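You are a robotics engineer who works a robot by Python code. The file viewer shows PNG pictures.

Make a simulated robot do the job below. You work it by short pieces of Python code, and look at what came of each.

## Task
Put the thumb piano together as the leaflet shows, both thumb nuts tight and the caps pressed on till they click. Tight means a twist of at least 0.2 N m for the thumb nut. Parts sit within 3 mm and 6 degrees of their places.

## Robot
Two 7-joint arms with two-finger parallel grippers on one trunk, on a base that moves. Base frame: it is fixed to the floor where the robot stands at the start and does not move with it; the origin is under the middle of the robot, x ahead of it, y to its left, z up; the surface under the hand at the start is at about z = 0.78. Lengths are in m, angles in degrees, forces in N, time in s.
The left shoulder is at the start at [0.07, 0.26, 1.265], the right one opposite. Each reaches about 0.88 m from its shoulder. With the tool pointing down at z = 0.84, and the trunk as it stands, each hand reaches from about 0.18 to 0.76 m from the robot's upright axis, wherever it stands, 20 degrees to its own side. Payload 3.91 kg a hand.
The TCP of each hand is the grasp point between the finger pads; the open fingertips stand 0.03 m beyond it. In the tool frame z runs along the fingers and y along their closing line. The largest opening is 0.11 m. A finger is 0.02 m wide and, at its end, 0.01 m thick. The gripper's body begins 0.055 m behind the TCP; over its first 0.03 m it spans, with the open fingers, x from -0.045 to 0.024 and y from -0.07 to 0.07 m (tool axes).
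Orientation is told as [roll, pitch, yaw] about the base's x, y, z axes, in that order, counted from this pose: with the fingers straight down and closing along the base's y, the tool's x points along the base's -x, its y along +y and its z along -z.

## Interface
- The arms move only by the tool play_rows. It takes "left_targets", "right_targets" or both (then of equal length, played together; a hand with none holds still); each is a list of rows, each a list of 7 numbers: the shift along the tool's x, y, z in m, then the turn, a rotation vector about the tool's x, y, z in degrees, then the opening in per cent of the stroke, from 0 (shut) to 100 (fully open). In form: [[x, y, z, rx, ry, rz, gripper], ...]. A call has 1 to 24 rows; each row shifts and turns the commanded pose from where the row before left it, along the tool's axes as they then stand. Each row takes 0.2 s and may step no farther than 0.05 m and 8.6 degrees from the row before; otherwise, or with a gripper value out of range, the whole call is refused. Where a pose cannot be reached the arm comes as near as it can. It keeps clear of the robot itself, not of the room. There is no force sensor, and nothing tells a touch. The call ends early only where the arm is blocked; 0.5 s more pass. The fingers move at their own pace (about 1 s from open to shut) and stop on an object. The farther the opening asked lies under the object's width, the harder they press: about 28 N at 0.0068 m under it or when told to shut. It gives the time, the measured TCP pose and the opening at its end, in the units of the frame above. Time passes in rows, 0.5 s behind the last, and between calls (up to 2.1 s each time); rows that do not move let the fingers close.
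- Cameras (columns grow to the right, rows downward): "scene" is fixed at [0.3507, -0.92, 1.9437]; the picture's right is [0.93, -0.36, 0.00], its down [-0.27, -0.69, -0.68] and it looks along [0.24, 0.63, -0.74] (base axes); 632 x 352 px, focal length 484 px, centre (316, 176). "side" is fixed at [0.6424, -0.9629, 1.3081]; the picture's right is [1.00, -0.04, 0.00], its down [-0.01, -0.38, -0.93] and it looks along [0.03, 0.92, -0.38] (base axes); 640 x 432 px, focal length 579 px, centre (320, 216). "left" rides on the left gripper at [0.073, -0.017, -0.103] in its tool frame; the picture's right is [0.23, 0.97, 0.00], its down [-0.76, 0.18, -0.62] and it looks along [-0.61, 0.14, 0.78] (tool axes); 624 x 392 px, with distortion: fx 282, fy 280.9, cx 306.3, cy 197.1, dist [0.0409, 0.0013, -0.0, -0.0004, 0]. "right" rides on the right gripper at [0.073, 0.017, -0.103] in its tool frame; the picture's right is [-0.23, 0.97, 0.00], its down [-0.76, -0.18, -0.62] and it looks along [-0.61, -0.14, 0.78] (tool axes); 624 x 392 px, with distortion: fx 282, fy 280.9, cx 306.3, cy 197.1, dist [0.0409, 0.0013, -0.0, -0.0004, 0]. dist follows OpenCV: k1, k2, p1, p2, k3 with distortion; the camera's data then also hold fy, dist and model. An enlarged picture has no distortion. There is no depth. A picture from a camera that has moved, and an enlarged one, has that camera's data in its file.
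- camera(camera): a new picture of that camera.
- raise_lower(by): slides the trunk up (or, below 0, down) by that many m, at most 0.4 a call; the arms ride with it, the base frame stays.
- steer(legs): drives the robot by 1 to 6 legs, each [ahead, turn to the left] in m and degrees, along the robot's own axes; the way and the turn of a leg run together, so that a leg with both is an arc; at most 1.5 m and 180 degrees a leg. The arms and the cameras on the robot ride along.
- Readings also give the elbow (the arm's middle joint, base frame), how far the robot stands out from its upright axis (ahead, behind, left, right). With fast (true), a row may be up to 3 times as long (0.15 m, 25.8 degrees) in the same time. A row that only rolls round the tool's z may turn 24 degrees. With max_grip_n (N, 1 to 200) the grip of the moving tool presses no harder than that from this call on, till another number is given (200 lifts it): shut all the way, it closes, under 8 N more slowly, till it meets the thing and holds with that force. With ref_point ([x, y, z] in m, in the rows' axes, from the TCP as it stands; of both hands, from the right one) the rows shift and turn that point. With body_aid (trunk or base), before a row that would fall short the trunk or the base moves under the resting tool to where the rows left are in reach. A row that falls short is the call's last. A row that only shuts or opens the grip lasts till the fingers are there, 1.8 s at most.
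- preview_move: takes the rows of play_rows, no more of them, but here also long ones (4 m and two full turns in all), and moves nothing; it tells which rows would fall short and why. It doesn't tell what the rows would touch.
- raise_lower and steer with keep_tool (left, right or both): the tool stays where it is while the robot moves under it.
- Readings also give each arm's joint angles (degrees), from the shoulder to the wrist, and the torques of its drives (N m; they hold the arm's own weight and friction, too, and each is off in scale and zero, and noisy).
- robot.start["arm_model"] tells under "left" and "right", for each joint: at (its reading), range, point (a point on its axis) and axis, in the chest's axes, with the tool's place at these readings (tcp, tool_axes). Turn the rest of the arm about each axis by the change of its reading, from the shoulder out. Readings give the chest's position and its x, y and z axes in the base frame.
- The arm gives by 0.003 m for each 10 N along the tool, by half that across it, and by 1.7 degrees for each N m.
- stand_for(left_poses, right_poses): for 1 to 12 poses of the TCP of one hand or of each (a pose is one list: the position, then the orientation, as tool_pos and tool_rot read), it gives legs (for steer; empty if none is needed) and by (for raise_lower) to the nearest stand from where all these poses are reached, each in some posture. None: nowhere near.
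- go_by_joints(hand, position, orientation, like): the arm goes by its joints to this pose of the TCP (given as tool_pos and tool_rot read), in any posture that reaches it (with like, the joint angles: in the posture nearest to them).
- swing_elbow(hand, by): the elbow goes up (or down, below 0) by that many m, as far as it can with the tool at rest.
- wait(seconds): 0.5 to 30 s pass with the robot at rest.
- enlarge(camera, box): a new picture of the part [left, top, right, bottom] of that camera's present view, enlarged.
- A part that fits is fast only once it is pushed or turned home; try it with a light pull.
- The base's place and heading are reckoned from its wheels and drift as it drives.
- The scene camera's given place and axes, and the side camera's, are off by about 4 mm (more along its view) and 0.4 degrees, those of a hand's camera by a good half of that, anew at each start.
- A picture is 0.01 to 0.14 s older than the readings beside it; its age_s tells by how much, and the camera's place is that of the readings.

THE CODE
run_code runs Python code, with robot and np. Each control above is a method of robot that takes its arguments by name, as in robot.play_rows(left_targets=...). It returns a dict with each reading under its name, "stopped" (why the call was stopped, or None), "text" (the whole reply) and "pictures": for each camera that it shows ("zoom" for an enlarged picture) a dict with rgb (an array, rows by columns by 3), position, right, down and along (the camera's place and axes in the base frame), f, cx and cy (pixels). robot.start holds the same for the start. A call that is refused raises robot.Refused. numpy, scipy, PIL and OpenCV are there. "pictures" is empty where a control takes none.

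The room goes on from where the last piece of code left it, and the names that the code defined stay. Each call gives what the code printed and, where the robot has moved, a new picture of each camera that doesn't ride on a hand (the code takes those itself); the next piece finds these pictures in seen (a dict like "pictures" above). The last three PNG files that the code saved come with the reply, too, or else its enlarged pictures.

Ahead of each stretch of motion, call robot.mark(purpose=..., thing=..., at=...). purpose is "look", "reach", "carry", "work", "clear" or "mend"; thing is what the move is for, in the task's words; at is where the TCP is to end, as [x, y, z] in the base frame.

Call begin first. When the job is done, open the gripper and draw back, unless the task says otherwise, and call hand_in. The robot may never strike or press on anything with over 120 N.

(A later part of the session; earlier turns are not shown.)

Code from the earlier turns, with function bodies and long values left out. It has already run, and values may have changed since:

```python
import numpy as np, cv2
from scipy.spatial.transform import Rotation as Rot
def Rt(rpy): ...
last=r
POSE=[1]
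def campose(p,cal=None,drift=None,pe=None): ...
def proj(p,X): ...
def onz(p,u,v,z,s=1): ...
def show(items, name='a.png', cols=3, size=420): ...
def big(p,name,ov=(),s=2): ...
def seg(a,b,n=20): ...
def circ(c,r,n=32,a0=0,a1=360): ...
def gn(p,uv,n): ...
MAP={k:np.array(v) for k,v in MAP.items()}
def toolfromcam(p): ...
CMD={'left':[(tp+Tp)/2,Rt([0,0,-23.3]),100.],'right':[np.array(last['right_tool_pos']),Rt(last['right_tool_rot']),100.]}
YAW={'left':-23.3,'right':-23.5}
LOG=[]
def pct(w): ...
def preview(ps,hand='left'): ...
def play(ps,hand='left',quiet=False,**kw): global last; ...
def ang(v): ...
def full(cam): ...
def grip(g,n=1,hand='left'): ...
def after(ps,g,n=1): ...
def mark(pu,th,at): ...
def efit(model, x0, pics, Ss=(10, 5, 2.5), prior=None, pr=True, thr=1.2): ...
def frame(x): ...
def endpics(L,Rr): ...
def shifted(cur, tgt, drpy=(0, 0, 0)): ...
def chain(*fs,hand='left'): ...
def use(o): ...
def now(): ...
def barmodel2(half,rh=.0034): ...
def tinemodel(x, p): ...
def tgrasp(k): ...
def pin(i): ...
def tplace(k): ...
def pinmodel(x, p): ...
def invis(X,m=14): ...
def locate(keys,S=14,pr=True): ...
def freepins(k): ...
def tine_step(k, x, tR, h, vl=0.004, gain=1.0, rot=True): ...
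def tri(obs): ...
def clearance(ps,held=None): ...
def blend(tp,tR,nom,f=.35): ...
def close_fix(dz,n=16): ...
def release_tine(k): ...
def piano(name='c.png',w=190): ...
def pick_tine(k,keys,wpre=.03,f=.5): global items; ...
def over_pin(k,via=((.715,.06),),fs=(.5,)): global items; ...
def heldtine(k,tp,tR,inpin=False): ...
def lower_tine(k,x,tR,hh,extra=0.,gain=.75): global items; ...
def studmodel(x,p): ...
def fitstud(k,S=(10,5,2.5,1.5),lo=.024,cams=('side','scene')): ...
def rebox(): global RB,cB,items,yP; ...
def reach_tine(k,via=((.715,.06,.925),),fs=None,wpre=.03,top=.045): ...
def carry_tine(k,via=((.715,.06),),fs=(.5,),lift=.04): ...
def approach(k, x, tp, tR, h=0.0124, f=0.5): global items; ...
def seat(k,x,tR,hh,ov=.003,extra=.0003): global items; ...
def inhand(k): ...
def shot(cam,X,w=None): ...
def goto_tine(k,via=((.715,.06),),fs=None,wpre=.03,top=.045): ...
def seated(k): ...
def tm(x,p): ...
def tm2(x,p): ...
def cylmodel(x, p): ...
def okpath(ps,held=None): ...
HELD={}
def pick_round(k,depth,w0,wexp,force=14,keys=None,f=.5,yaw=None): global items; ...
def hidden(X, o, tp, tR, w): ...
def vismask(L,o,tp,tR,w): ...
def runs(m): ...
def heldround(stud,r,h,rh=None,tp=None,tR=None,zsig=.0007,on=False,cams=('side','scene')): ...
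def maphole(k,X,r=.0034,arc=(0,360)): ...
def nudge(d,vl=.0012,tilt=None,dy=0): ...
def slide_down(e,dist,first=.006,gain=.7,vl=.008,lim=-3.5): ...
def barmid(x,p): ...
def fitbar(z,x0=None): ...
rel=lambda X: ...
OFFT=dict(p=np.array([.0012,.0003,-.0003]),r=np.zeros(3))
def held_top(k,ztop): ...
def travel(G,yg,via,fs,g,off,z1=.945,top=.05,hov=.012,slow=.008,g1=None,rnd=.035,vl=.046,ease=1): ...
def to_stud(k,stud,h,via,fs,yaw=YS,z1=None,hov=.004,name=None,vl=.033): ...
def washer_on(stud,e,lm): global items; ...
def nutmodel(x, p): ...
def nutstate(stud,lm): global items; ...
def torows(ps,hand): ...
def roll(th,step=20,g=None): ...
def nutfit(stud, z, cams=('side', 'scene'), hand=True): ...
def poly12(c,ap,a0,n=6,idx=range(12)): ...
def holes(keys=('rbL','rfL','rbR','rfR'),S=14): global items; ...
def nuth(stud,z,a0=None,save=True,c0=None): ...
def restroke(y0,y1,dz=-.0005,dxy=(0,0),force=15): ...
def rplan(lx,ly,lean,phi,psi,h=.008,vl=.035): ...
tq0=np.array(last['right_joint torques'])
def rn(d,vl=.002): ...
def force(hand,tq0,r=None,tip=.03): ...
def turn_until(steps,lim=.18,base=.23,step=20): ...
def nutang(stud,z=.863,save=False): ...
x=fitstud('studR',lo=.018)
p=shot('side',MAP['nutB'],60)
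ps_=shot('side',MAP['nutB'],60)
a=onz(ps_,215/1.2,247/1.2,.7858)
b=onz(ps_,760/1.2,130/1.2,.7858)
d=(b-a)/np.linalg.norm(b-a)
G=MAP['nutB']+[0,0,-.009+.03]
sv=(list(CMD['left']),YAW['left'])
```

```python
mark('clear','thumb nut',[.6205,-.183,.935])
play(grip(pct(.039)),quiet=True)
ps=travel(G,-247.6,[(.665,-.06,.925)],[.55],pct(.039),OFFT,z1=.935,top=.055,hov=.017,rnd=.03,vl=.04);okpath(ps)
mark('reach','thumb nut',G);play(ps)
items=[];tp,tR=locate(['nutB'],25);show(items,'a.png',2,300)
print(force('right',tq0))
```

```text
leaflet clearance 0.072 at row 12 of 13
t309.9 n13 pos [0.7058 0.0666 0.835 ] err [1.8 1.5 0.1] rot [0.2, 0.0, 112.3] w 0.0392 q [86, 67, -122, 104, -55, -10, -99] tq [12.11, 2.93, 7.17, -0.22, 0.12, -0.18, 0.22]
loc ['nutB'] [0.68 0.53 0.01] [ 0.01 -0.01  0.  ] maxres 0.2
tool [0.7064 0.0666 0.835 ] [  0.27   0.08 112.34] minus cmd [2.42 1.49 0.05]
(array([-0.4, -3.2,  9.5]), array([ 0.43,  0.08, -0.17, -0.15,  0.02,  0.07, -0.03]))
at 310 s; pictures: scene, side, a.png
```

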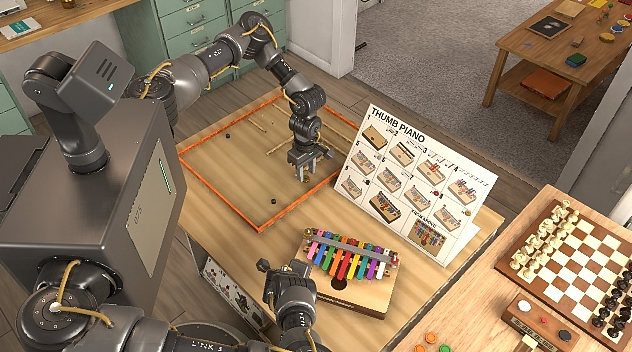

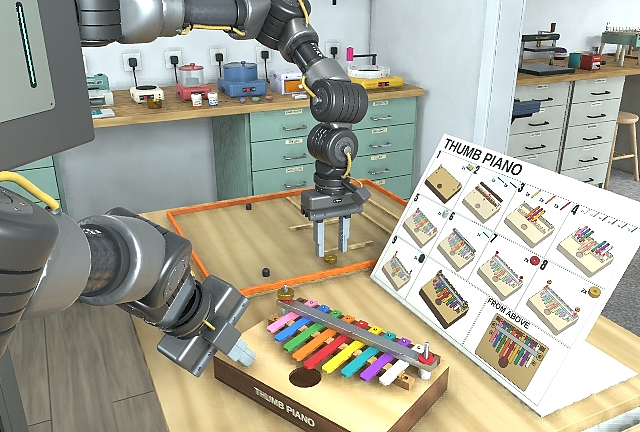

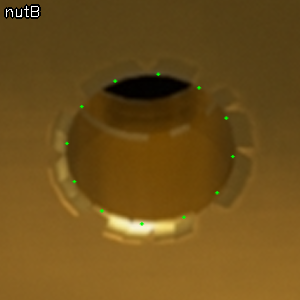

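```python
items=[]
for k,lo in(('studL',.009),('studR',.018)):
    x=fitstud(k,lo=lo);print(k,((x-MAP[k])*1000).round(2));MAP[k]=x
show(items,'c.png',4,260)
x=nutfit('studL',.863)
pick_round('nutB',.009,.039,.0255,force=15,keys=['nutB'],f=.6)
```

```text
studL [ 0.14  0.11 -0.  ]
studR [ 0.03 -0.02 -0.  ]
nut top 862.38 foot over washer -0.54 xy [0.27 0.4 ] tool z-cmd 0.05
loc ['nutB'] [0.7  0.55 0.01] [ 0.01 -0.01  0.  ] maxres 0.2
tool [0.7064 0.0666 0.835 ] [  0.27   0.08 112.34] minus cmd [2.45 1.5  0.05]
t311.0 n4 pos [0.7068 0.0651 0.8181] err [3.6 0.8 0.4] rot [-0.1, -0.3, 112.3] w 0.0392 q [83, 65, -123, 103, -53, -11, -100] tq [11.89, 2.82, 6.98, -0.45, 0.16, -0.18, 0.19]
loc ['nutB'] [-0.41  0.21  0.24] [ 0.  0. -0.] maxres 0.1
tool [0.7053 0.0659 0.818 ] [ -0.06  -0.3  112.37] minus cmd [2.05 1.58 0.29]
grasp miss (tool axes) [0.48 0.31 0.37]
t312.0 n1 pos [0.7048 0.0663 0.8165] err [ 1.6  2.  -1.2] rot [-0.1, -0.3, 112.3] w 0.0261 q [83, 65, -123, 103, -52, -11, -100] tq [12.61, 2.98, 7.15, -0.34, -0.1, -0.14, 0.29]
top centre in hand [ 0.24  0.1  21.37]
at 312 s; pictures: scene, side, c.png, b.png, a.png
```

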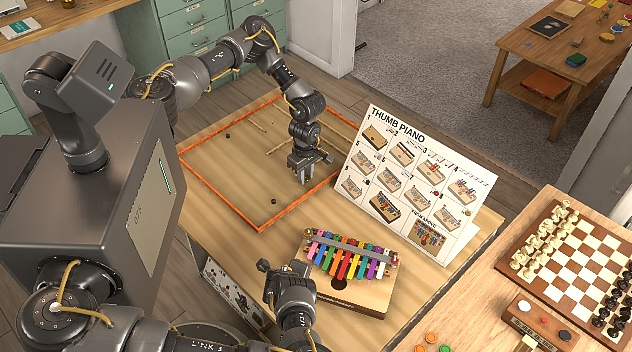

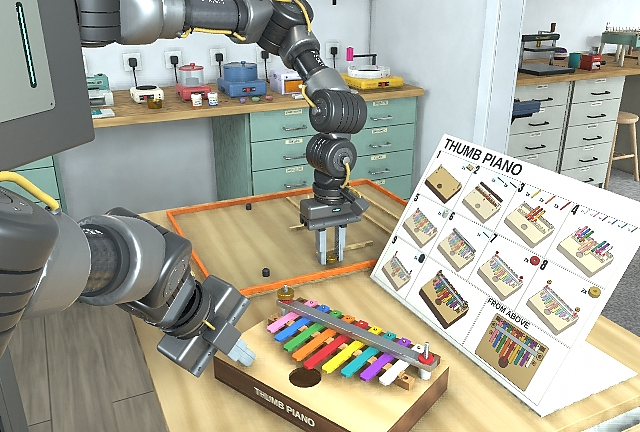

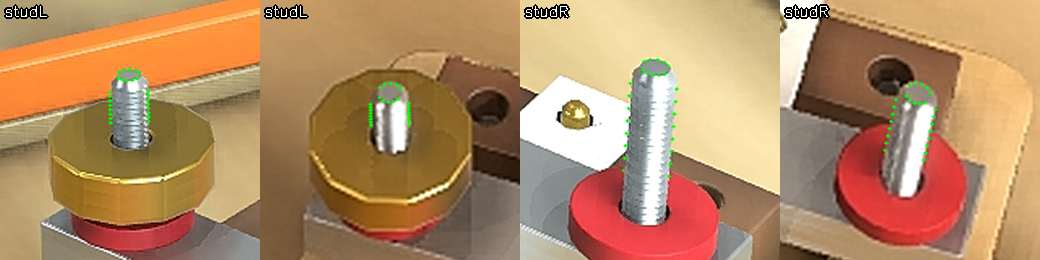

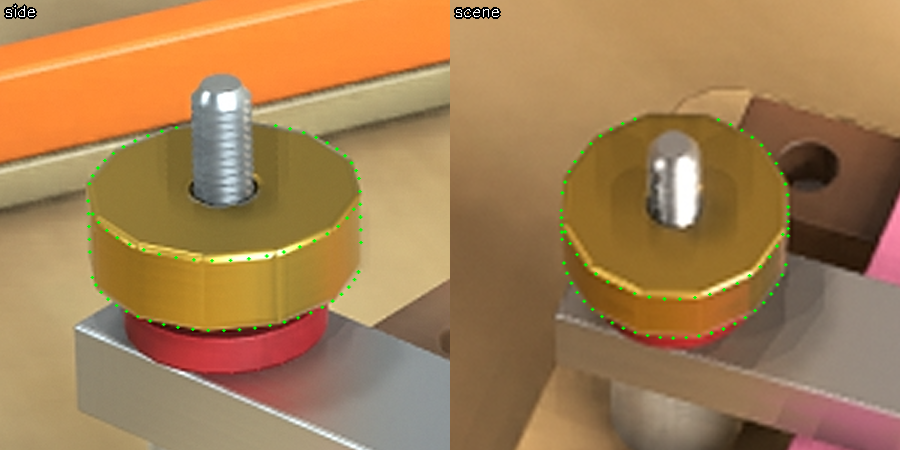

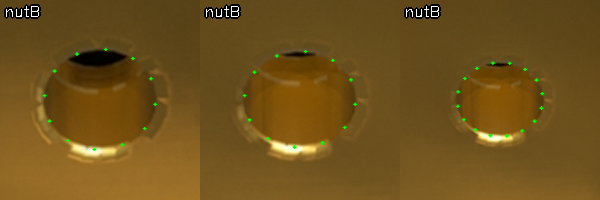

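```python
to_stud('nutB','studR',.011,[(.715,-.10,.925)],[.42],yaw=-85,z1=.87,name='thumb nut',hov=.0035)
items=[];tp,tR=locate(['rbR','rfR']);show(items,'a.png',2,260)
x,e=heldround('studR',.0132,.008,.0033,tp,tR);e[2]-=.003;print(e*1000)
```

```text
leaflet clearance 0.069 at row 0 of 26
t317.1 n24 pos [ 0.8041 -0.3424  0.917 ] err [1.4 1.1 1.1] rot [0.2, -0.2, -85.3] w 0.0262 q [88, 5, -112, 50, -72, 12, 76] tq [23.92, 0.44, 6.22, -3.22, -0.08, -0.05, 0.28]
t318.0 n2 pos [ 0.8041 -0.3411  0.9111] err [ 1.4  2.4 -0.1] rot [0.2, -0.2, -85.3] w 0.0262 q [88, 5, -112, 50, -71, 12, 76] tq [23.98, 1.5, 6.61, -2.69, 0.09, -0.21, 0.24]
loc ['rbR', 'rfR'] [-0.1   0.09 -0.16] [-0.    0.01  0.03] maxres 0.4
tool [ 0.8039 -0.3412  0.9113] [  0.2   -0.14 -85.21] minus cmd [1.16 2.23 0.04]
in hand [ 0.34  0.12 21.14] bottom centre vs stud tip (x,y,z) [-0.36  1.49  7.78]
[-0.356   1.4931  4.7761]
at 318 s; pictures: scene, side, a.png, b.png
```

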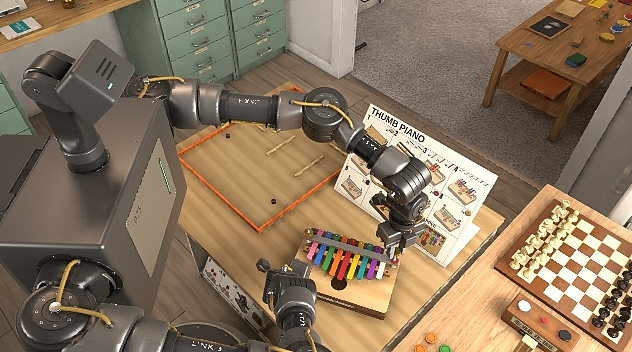

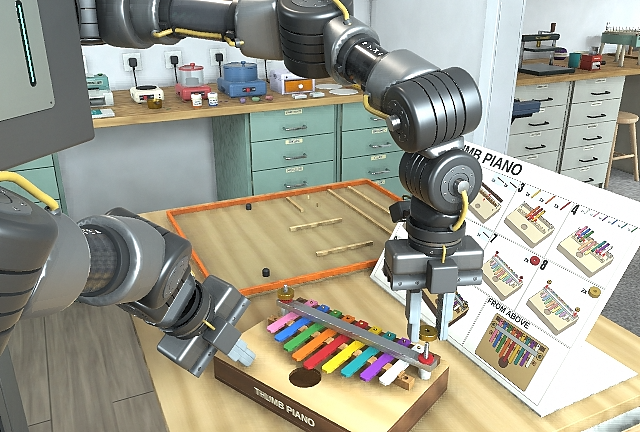

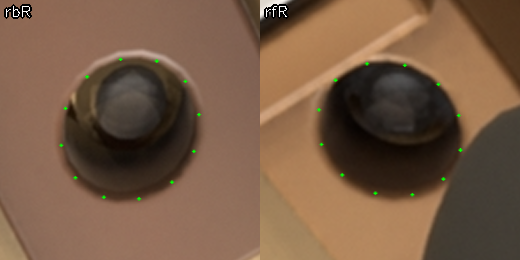

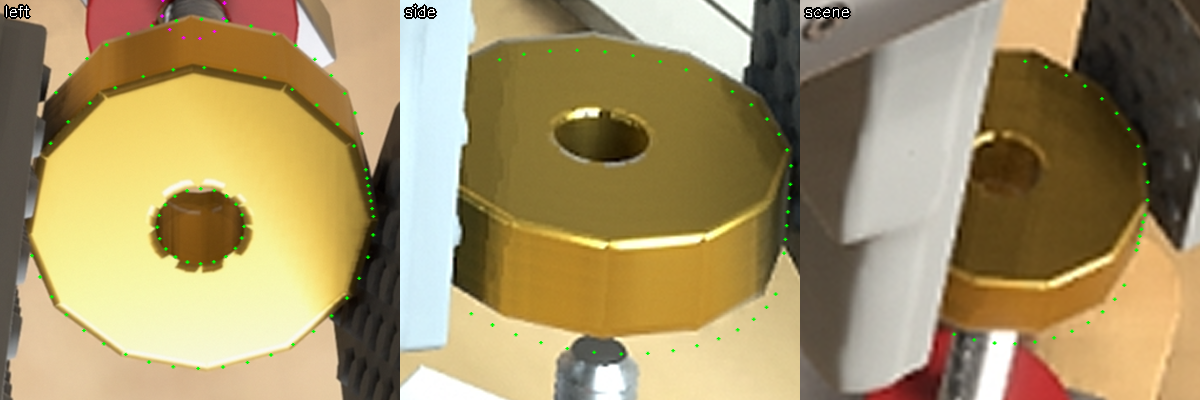

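```python
HELD['top']=HELD['top']+[.0008,0,-.0013]
x,e=heldround('studR',.0132,.008,.0033,tp,tR,zsig=.003);e[2]-=.003;print(e*1000)
```

```text
in hand [ 0.9   0.18 20.04] bottom centre vs stud tip (x,y,z) [-0.34  2.06  8.87]
[-0.3443  2.0566  5.8729]
at 318 s; pictures: b.png
```

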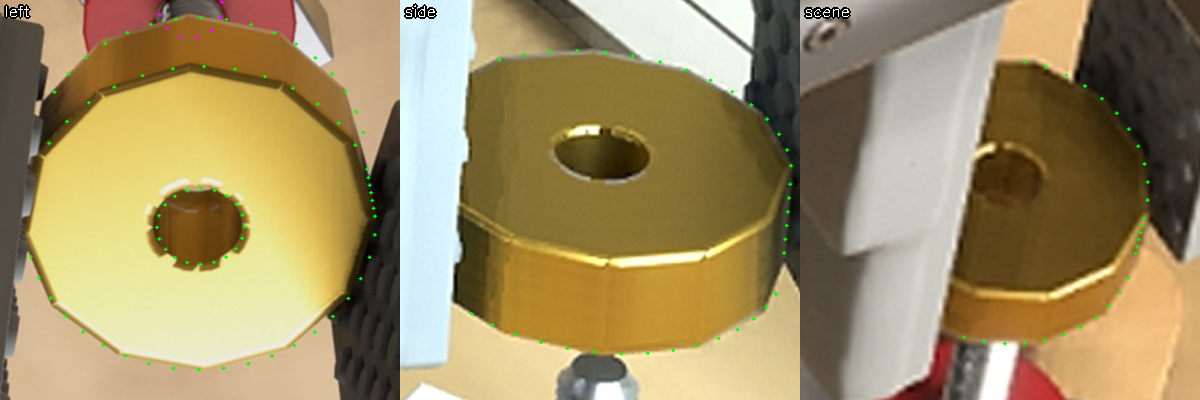

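```python
mark('carry','thumb nut',MAP['studR']+[0,0,.012])
slide_down(e,.0198,first=.006,gain=.8,vl=.006)
x=nutfit('studR',.8668);x2=nuth('studR',.8668,save=False)
```

```text
t319.9 n8 pos [ 0.8045 -0.344   0.8992] err [ 1.5  1.1 -0.1] rot [0.2, 0.0, -85.1] w 0.0262 q [86, 4, -113, 48, -70, 12, 75] tq [23.48, -0.34, 6.07, -2.84, 0.21, 0.05, 0.21]
dz -0.1 dtq [-0.5 -1.8 -0.5 -0.1  0.1  0.3 -0. ]
t321.0 n4 pos [ 0.8054 -0.3441  0.8865] err [2.4 1.  1. ] rot [0.2, -0.1, -85.2] w 0.0262 q [85, 3, -113, 45, -69, 13, 74] tq [22.78, -0.5, 5.77, -3.21, 0.77, -0.09, 0.19]
nut top 866.38 foot over washer 3.45 xy [0.19 0.09] tool z-cmd 0.83
nut top 866.94 foot over washer 4.02 xy [-0.52  0.36] flat dir vs pads -0.5 ap 12.82 tool z 886.38 -cmd 0.83 in hand [ 1.7  -0.22 19.44]
at 321 s; pictures: scene, side, b.png
```

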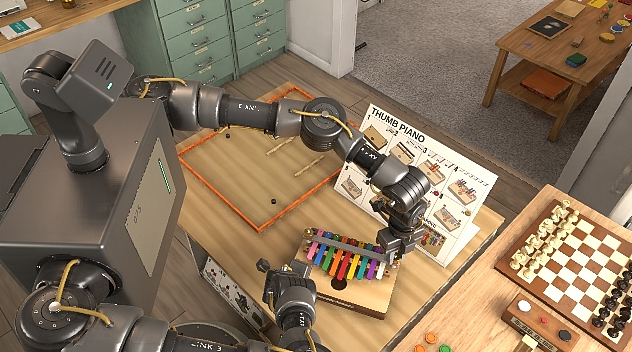

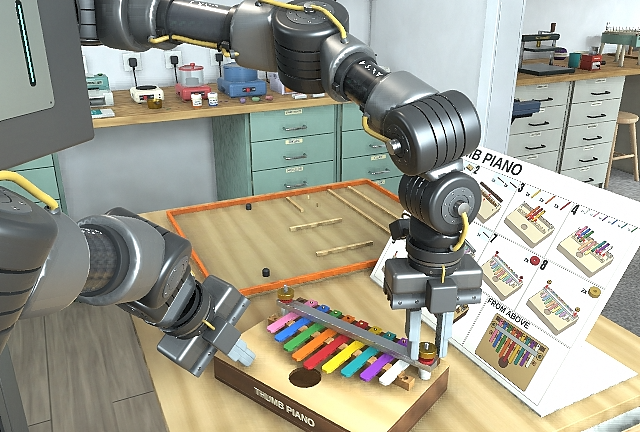

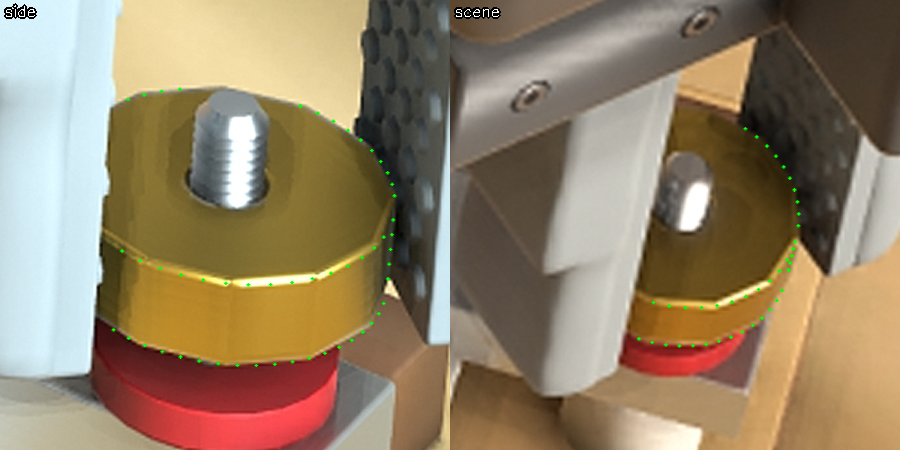

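```python
def roll_about(th,ref,step=22):
    global last
    n=int(np.ceil(abs(th)/step));p,R,g=CMD['left'];ref=np.array(ref,float)
    r=robot.play_rows(left_targets=[[0,0,0,0,0,th/n,g]]*n,ref_point=ref.tolist());last=r
    R2=R@Rot.from_euler('z',th,degrees=True).as_matrix();CMD['left']=[p+R@ref-R2@ref,R2,g];YAW['left']-=th;POSE[0]+=1
    LOG.append(dict(pose=POSE[0],hand='left',cmd=(CMD['left'][0].copy(),R2.copy()),r={k:v for k,v in r.items() if k!='pictures'}))
    pos=np.array(r['left_tool_pos']);print(r['time'],r['stopped'],pos,((pos-CMD['left'][0])*1000).round(1),r['left_tool_rot'],r['left_gripper_width'],r['left_joint angles'],r['left_joint torques'])
mark('work','thumb nut',MAP['studR']+[0,0,.011])
roll_about(238,[.0012,0,0])
x2=nuth('studR',.8662)
```

```text
323.7 None [ 0.8057 -0.342   0.8866] [1.8 1.2 1.1] [0.1, 0.2, 36.8] 0.0262 [91.5, 1.7, -133.1, 53.6, -53.8, 25.5, -150.1] [23.75, 1.14, 5.15, -4.28, 0.01, 0.06, 0.2]
nut top 866.36 foot over washer 3.44 xy [-0.38 -0.63] flat dir vs pads 0.4 ap 13.09 tool z 886.22 -cmd 0.67 in hand [ 1.27 -0.1  19.86]
at 324 s; pictures: scene, side, b.png
```

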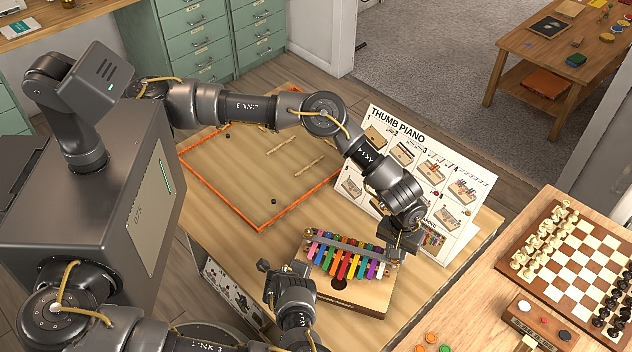

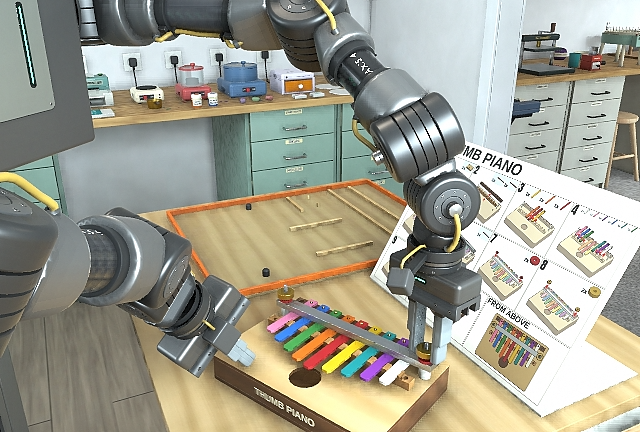

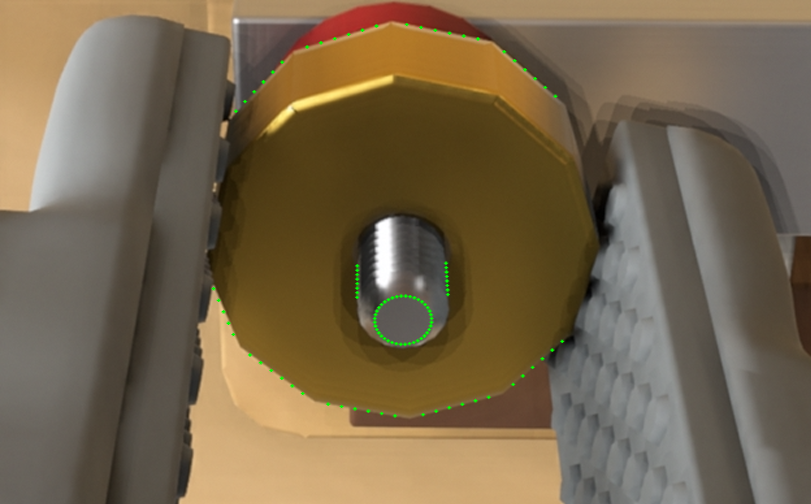

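```python
def restroke(y0,y1,dz=-.0007,dtool=(0,0,0),force=15,close_dxy=(0,0)):
    p,R,g=CMD['left'];d=R@np.array(dtool,float)
    ps=chain(lambda:grip(pct(.036)),*([lambda:nudge(d,vl=.003)] if np.any(dtool) else []),lambda:roll(YAW['left']-y0,24))
    r=robot.preview_move(left_targets=torows(ps,'left'));assert 'every row' in r['text'],r['text']
    play(ps,quiet=False)
    p,R,g=CMD['left'];q=p+[close_dxy[0],close_dxy[1],dz]
    play([(q,R,0.,YAW['left'])]*2,max_grip_n=force)
    ps=roll(y0-y1,23);r=robot.preview_move(left_targets=torows(ps,'left'));assert 'every row' in r['text'],r['text']
    play(ps)
restroke(7,-333,dz=-.001,dtool=(.0012,0,0))
x2=nuth('studR',.8654)
```

```text
t327.6 n16 pos [ 0.8038 -0.3426  0.8857] err [0.9 1.3 0.2] rot [0.1, -0.1, 6.9] w 0.0362 q [82, 4, -101, 41, -76, 3, 159] tq [23.69, 0.81, 5.93, -1.87, 0.13, -0.16, 0.26]
t328.4 n2 pos [ 0.8028 -0.3441  0.8835] err [-0.1 -0.2 -1. ] rot [0.1, 0.0, 7.1] w 0.0257 q [82, 4, -101, 41, -76, 3, 159] tq [24.98, 0.89, 6.07, -1.65, 0.0, -0.24, 0.26]
t332.6 n15 pos [ 0.8032 -0.3439  0.8833] err [ 0.3  0.  -1.2] rot [-0.1, -0.2, 26.7] w 0.0245 q [92, 1, -135, 55, -52, 26, -158] tq [25.8, 0.77, 6.2, -4.58, -0.18, 0.41, 0.29]
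nut top 865.03 foot over washer 2.11 xy [-1.17 -1.88] flat dir vs pads -6.8 ap 13.00 tool z 883.32 -cmd -1.22 in hand [ 0.57 -0.18 18.29]
at 333 s; pictures: scene, side, b.png
```

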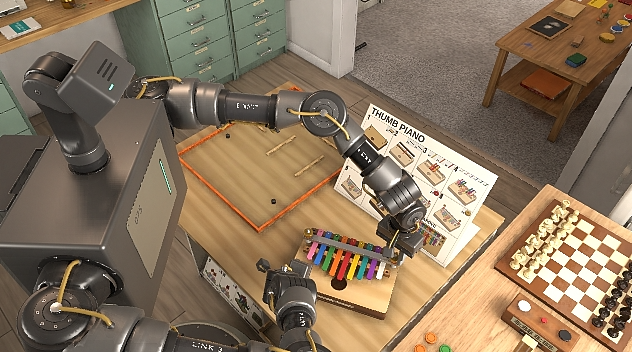

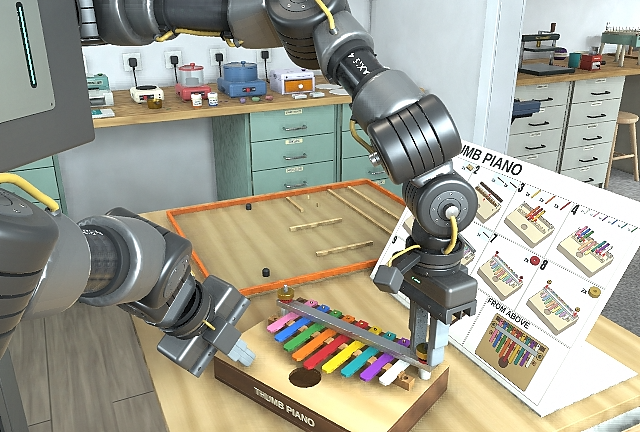

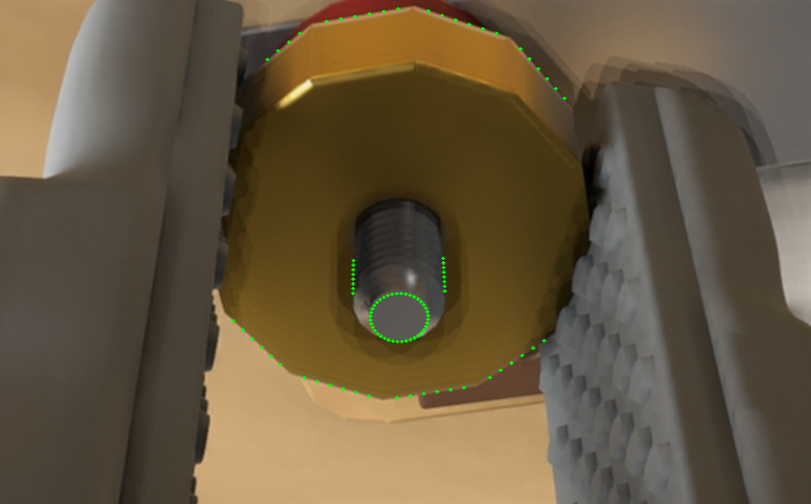

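```python
restroke(-3,-336,dz=-.0004,close_dxy=(.0002,.0004))
x2=nuth('studR',.8643)
```

```text
t337.1 n15 pos [ 0.8035 -0.3438  0.8843] err [ 0.6  0.1 -0.2] rot [0.2, -0.1, -3.2] w 0.0353 q [82, 4, -104, 42, -75, 6, 150] tq [23.46, 1.13, 5.94, -1.71, -0.01, -0.2, 0.28]
t338.4 n2 pos [ 0.8037 -0.3435  0.8843] err [0.6 0.  0.2] rot [0.1, -0.1, -3.3] w 0.0263 q [82, 4, -104, 42, -75, 5, 150] tq [23.91, 2.38, 4.89, -2.19, -0.7, -0.43, 0.27]
t341.7 n15 pos [ 0.8045 -0.3426  0.8849] err [1.4 0.9 0.8] rot [-0.2, 0.3, 23.8] w 0.0244 q [92, 1, -136, 55, -50, 26, -160] tq [25.24, 2.41, 4.19, -5.16, -0.52, -0.28, 0.23]
nut top 864.50 foot over washer 1.58 xy [ 0.61 -0.81] flat dir vs pads 7.4 ap 13.12 tool z 884.59 -cmd 0.44 in hand [-0.73 -0.04 20.08]
at 342 s; pictures: scene, side, b.png
```

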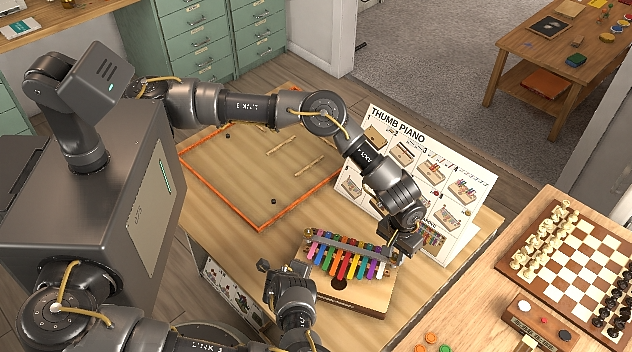

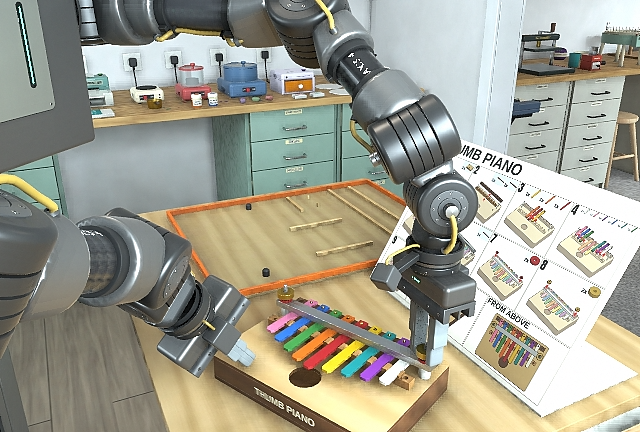

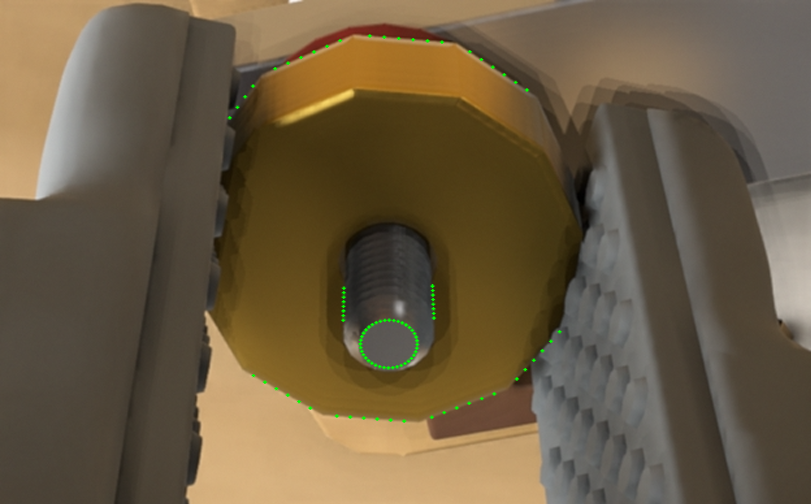

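```python
restroke(1.4,-336,dz=-.0006)
x2=nuth('studR',.8636)
```

```text
t345.7 n16 pos [ 0.8036 -0.3424  0.8852] err [0.5 1.1 1.1] rot [0.3, -0.2, 1.3] w 0.0355 q [82, 4, -102, 41, -75, 4, 153] tq [24.16, 1.17, 5.54, -1.66, 0.09, -0.13, 0.2]
t346.8 n2 pos [ 0.8048 -0.3428  0.8834] err [ 1.7  0.7 -0.1] rot [-0.2, 0.1, 1.1] w 0.0262 q [82, 4, -102, 41, -75, 4, 153] tq [23.85, 2.26, 5.06, -2.28, -0.52, -0.31, 0.2]
t350.8 n15 pos [ 0.8036 -0.3417  0.8827] err [ 0.5  1.8 -0.8] rot [0.1, -0.1, 23.8] w 0.0262 q [92, 1, -136, 55, -51, 26, -160] tq [25.64, 1.02, 5.74, -4.67, -0.17, 0.34, 0.23]
nut top 863.62 foot over washer 0.70 xy [-0.86  0.47] flat dir vs pads 0.9 ap 13.07 tool z 883.17 -cmd -0.38 in hand [-0.02 -0.06 19.55]
at 351 s; pictures: scene, side, b.png
```

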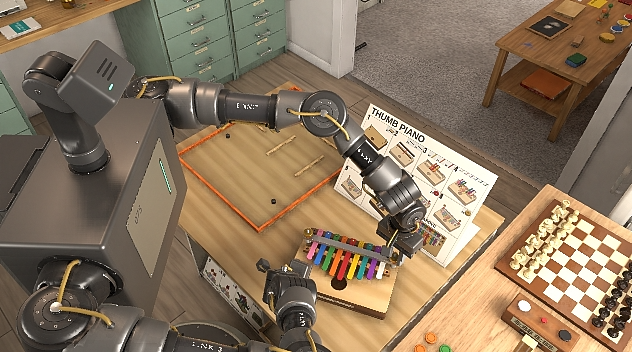

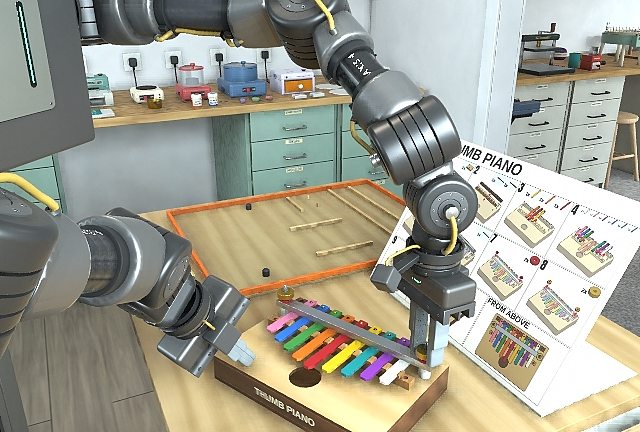

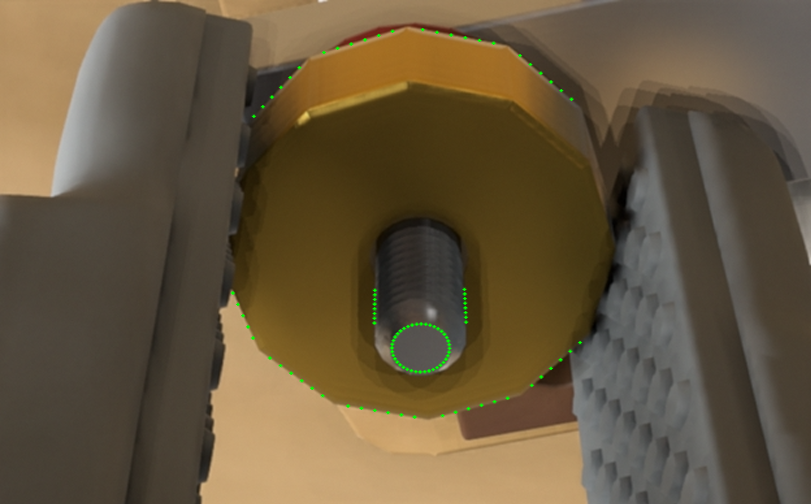

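```python
restroke(-5.1,-185,dz=-.0002,force=200)
x2=nutang('studR',save=False)
for i in range(9):
    if last['left_joint torques'][6]<-.04: break
    play(roll(12,6));x2=nutang('studR',save=True)
    if abs(np.degrees(x2[3]))>8.5: break
```

```text
t355.3 n15 pos [ 0.8032 -0.3427  0.8836] err [0.1 0.8 0.1] rot [-0.3, -0.1, -5.4] w 0.0361 q [82, 4, -104, 42, -74, 5, 148] tq [23.98, 0.26, 5.66, -1.95, 0.09, -0.13, 0.26]
t356.2 n2 pos [ 0.8034 -0.3425  0.8838] err [0.3 1.  0.5] rot [-0.2, -0.1, -5.4] w 0.0242 q [82, 4, -104, 42, -74, 5, 148] tq [24.61, -0.91, 6.23, -1.78, 0.51, -0.02, 0.25]
t358.3 n8 pos [ 0.8032 -0.3426  0.8833] err [ 0.1  0.9 -0. ] rot [-0.2, 0.0, 174.7] w 0.0242 q [89, 2, -128, 51, -59, 22, -17] tq [23.77, 0.04, 5.32, -4.05, 0.16, 0.03, 0.13]
nut top 862.99 foot over washer 0.06 xy [-0.92 -0.1 ] flat dir vs pads -7.6 ap 13.07 tool z 883.48 -cmd 0.13 in hand [ 0.24 -0.05 20.49]
  nut angle mod 30: 17.4 yaw -185.0 tq7 0.13
t359.3 n2 pos [ 0.8032 -0.3426  0.8833] err [ 0.1  0.9 -0. ] rot [-0.2, 0.0, 163.3] w 0.0242 q [89, 2, -127, 51, -60, 22, -29] tq [26.99, 1.26, 6.21, -4.57, 0.54, -0.55, 0.16]
nut top 862.98 foot over washer 0.06 xy [-0.82 -0.19] flat dir vs pads -7.0 ap 13.11 tool z 883.80 -cmd 0.45 in hand [ 0.04 -0.02 20.82]
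  nut angle mod 30: 6.0 yaw -197.0 tq7 0.16
t360.2 n2 pos [ 0.8033 -0.3427  0.8833] err [ 0.2  0.8 -0. ] rot [0.1, -0.2, 151.2] w 0.0242 q [89, 2, -127, 51, -60, 22, -41] tq [26.29, 1.26, 6.26, -4.05, 0.4, 0.09, -0.08]
nut top 863.17 foot over washer 0.25 xy [-0.35 -0.16] flat dir vs pads -5.8 ap 12.97 tool z 882.79 -cmd -0.56 in hand [ 0.71 -0.19 19.61]
  nut angle mod 30: 25.2 yaw -209.0 tq7 -0.08
at 360 s; pictures: scene, side, b.png
```

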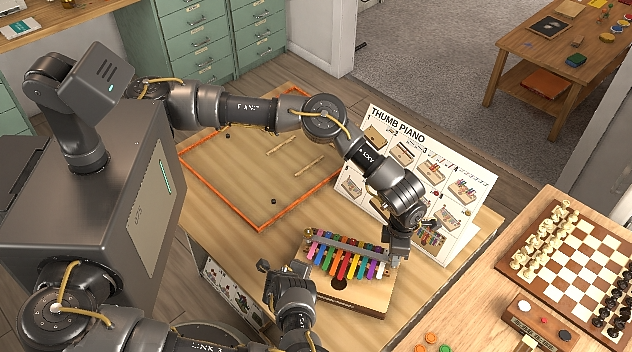

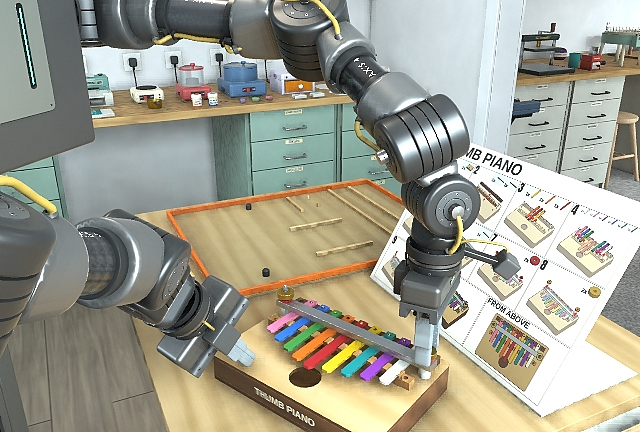

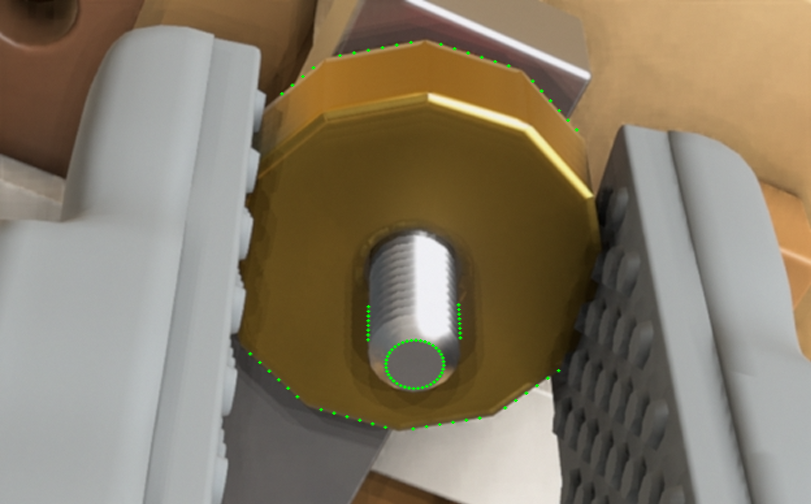

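```python
play(roll(3,3));x2=nutang('studR',save=True)
items=[];x=fitstud('studL',lo=.009);print('studL',((x-MAP['studL'])*1000).round(2));MAP['studL']=x
its=[]
for k in('cap1','cap2'):
    for c in('side','scene'):
        p=shot(c,MAP[k]-[0,0,.007],50);its.append((p,MAP[k]-[0,0,.007],90,[circ(MAP[k],.0035,12),circ(MAP[k]-[0,0,.014],.0065,24)],k+c))
show(its,'a.png',4,320)
```

```text
t361.3 n1 pos [ 0.8032 -0.3427  0.8834] err [0.1 0.8 0.1] rot [0.1, -0.1, 148.4] w 0.0242 q [90, 2, -127, 52, -59, 22, -43] tq [26.89, 0.79, 6.6, -3.89, -0.01, 0.03, 0.06]
nut top 863.08 foot over washer 0.16 xy [-0.12 -0.55] flat dir vs pads -5.4 ap 12.98 tool z 882.79 -cmd -0.56 in hand [ 0.69 -0.19 19.7 ]
  nut angle mod 30: 22.6 yaw -212.0 tq7 0.06
studL [-0.11  0.18 -0.01]
at 361 s; pictures: scene, side, b.png, a.png
```

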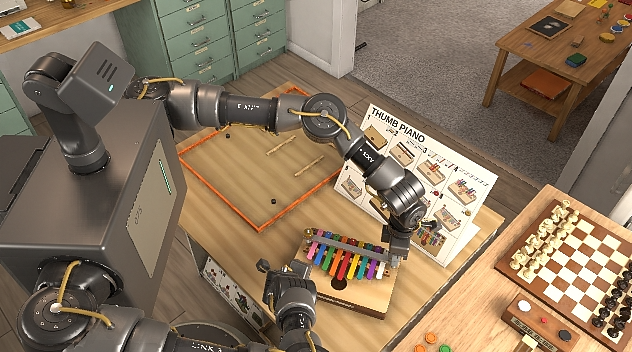

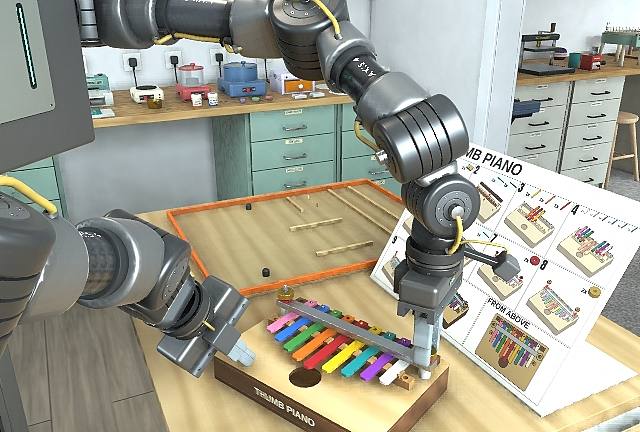

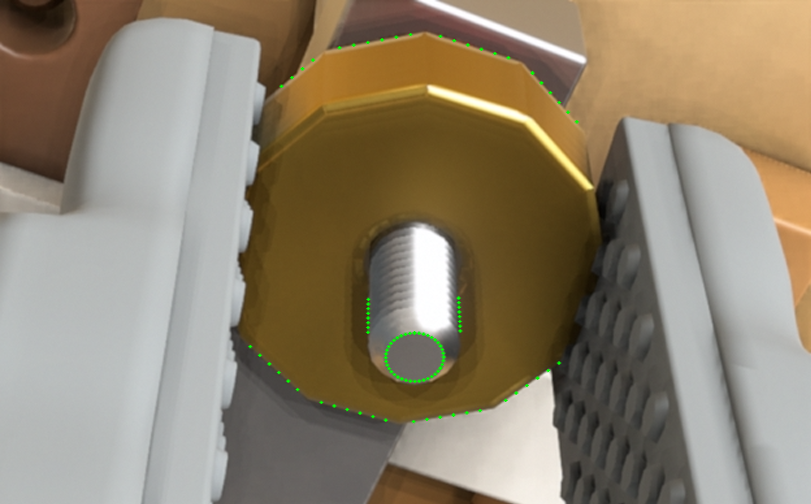

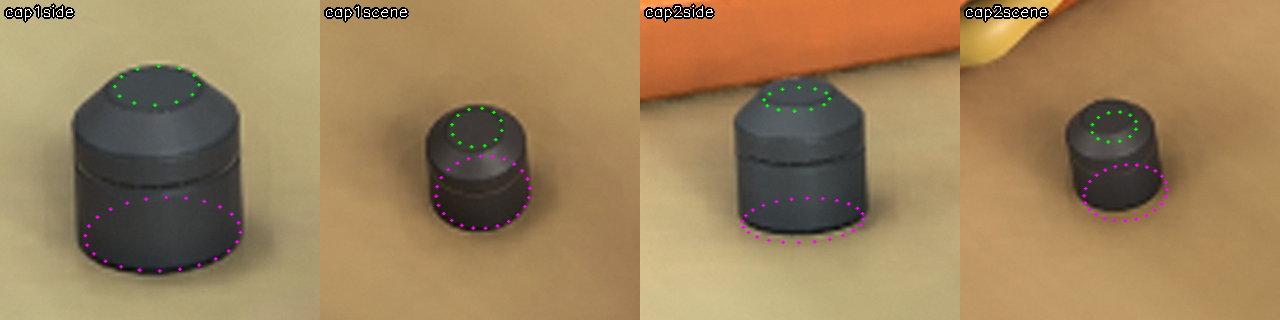

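```python
prev=np.degrees(x2[3])
for i in range(5):
    play(roll(8,4));x2=nutang('studR',save=True);d=np.degrees(x2[3])-prev;prev+=d
    if last['left_joint torques'][6]<-.17 or d>4: break
```

```text
t362.1 n2 pos [ 0.8044 -0.3426  0.884 ] err [1.3 0.9 0.7] rot [0.2, -0.1, 140.5] w 0.0242 q [90, 2, -129, 52, -57, 23, -49] tq [27.63, 0.34, 5.68, -5.0, 0.06, -0.04, -0.27]
nut top 863.04 foot over washer 0.11 xy [-0.2  -0.93] flat dir vs pads -4.1 ap 13.08 tool z 883.65 -cmd 0.30 in hand [ 0.29 -0.05 20.62]
  nut angle mod 30: 15.9 yaw -220.0 tq7 -0.27
at 362 s; pictures: scene, side, b.png
```

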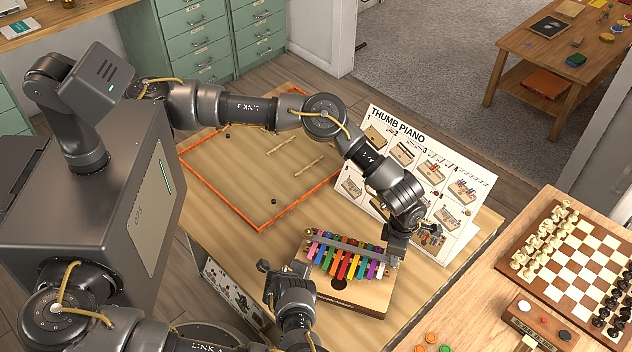

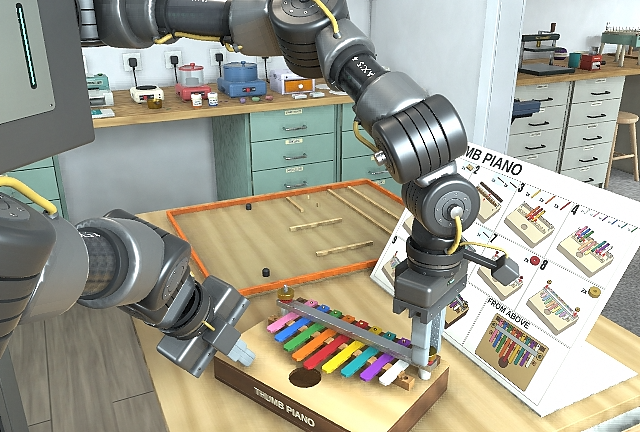

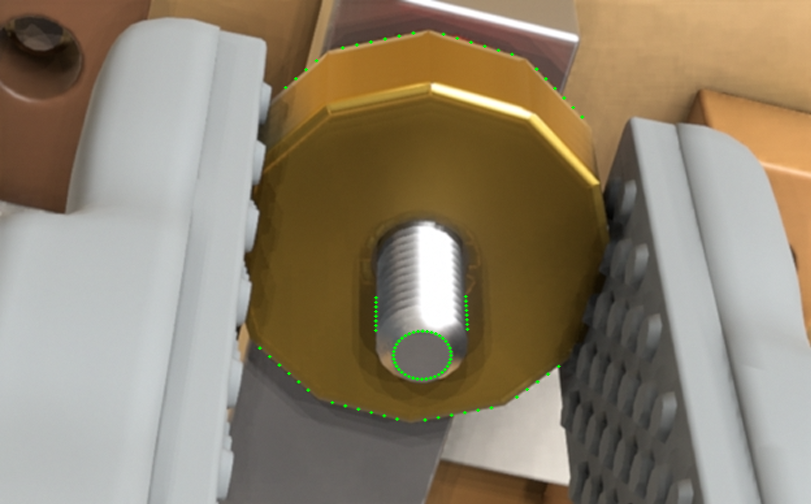

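```python
def capgeo(x,p,top=True):
    o,_=campose(p);c=np.array(x[:3]);a=ang(o-c);n=np.array([-np.sin(np.radians(a)),np.cos(np.radians(a)),0]);z=np.array([0,0,1.]);rt,r,h=x[3:6] if len(x)>3 else CAPD
    return [circ(c,rt,24,a+100,a+260),circ(c,rt,16,a-60,a+60),circ(c-z*h,r,30,a-70,a+70),seg(c+n*r-z*.0045,c+n*r-z*(h-.001),10),seg(c-n*r-z*.0045,c-n*r-z*(h-.001),10)]
its=[]
for k,d0 in(('cap1',[-.0003,0,0]),('cap2',[-.0003,.002,0])):
    ps=[shot(c,MAP[k]-[0,0,.007],50) for c in('side','scene')]
    x=efit(capgeo,np.r_[MAP[k]+d0,.0037,.0066,.014],ps,(14,8,4,2),prior=[.003,.003,.0005,.0003,.0003,.0003],thr=.6);print(k,x,((x[:3]-MAP[k])*1000).round(2))
    MAP[k]=x[:3].copy()
    if k=='cap1': CAPD=x[3:6].copy()
    its+=[(p,x[:3]-[0,0,.007],90,[np.vstack(capgeo(x,p))[::2]],k) for p in ps]
show(its,'a.png',4,320)
p=shot('side',MAP['cap2'],140);big(p,'b.png',[],1.2)
```

```text
efit n 179 med 0.29 in1px 0.97
cap1 [0.5798 0.0147 0.7994 0.0043 0.0069 0.0138] [-0.27  0.26 -0.49]
efit n 181 med 0.26 in1px 0.93
cap2 [0.523  0.3575 0.7994 0.0043 0.0069 0.0138] [-0.24  3.31 -0.52]
at 362 s; pictures: a.png, b.png
```

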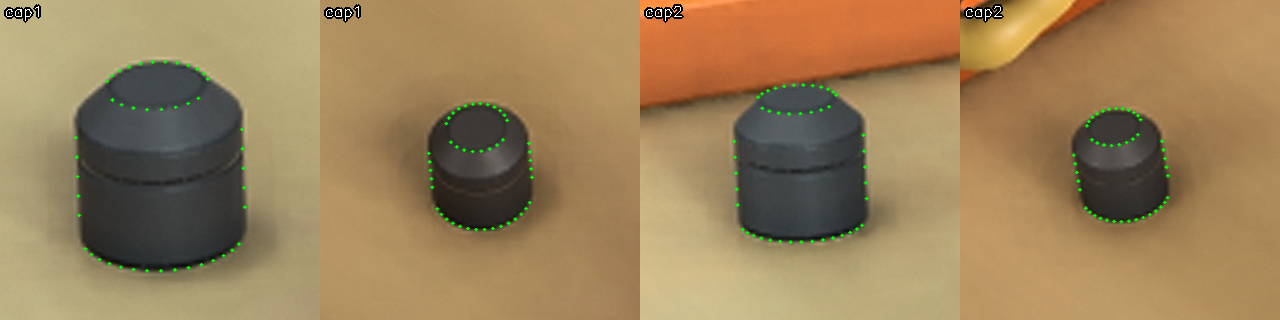

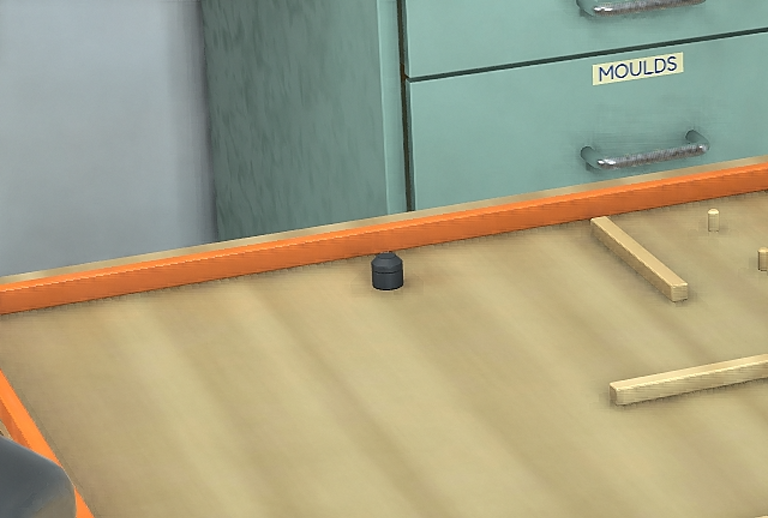

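```python
G=MAP['cap1']+[0,0,-.0118+.03]
sv=CMD['left'][2];CMD['left'][2]=pct(.038)
ps=travel(G,-135,[(.67,-.09,.92)],[.65],pct(.027),OFFT,z1=.935,top=.055,hov=.019,rnd=.03,vl=.04);CMD['left'][2]=sv;okpath(ps)
mark('clear','thumb nut',[.804,-.3426,.935]);play(grip(pct(.038)),quiet=True)
mark('reach','cap',G);play(ps)
def caploc(k,c=None):
    # hand camera's pose from a cap standing in the tray
    c=MAP[k] if c is None else c;p=shot('left',c-[0,0,.006],80);x0=c.copy();o,_=campose(p)
    L=capgeo(x0,p);uv=[proj(p,l) for l in L];t=np.vstack([np.gradient(u,axis=0) for u in uv]);uv=np.vstack(uv);n=np.stack([t[:,1],-t[:,0]],1);n/=np.linalg.norm(n,axis=1)[:,None]+1e-9
    g=np.arange(-70,70.1,2.);D=np.stack(np.meshgrid(g,g),-1).reshape(-1,2);sc=np.sqrt(np.linalg.norm(gn(p,uv[None]+D[:,None],n[None]),axis=-1)).mean(1);d=D[sc.argmax()]
    u0=proj(p,x0)[0];x0[:2]+=(onz(p,*(u0+d),c[2])-onz(p,*u0,c[2]))[:2]
    x=efit(capgeo,x0,[p],(10,6,3,2),prior=[.002,.002,.0001],thr=.5);big(p,'a.png',[np.vstack(capgeo(x,p))],1.2)
    tp,tR=toolfromcam(full('left'));print('seen minus map',((x-c)*1000).round(2),'tool',tp,'cap in tool',(tR.T@(x-tp)*1000).round(2));return x,tp,tR
x,tp,tR=caploc('cap1')
```

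```text
leaflet clearance 0.123 at row 0 of 17
t367.3 n17 pos [0.5818 0.0168 0.8389] err [3.2 2.4 2. ] rot [-0.1, -0.1, -135.3] w 0.0273 q [80, 64, -122, 129, -58, -28, 36] tq [9.94, 4.12, 5.93, 1.74, 0.09, -0.02, 0.2]
efit n 69 med 0.51 in1px 0.74
seen minus map [-1.12 -1.04 -1.85] tool [0.581  0.0165 0.8383] cap in tool [-3.55  0.37 40.71]
at 367 s; pictures: scene, side, a.png
```

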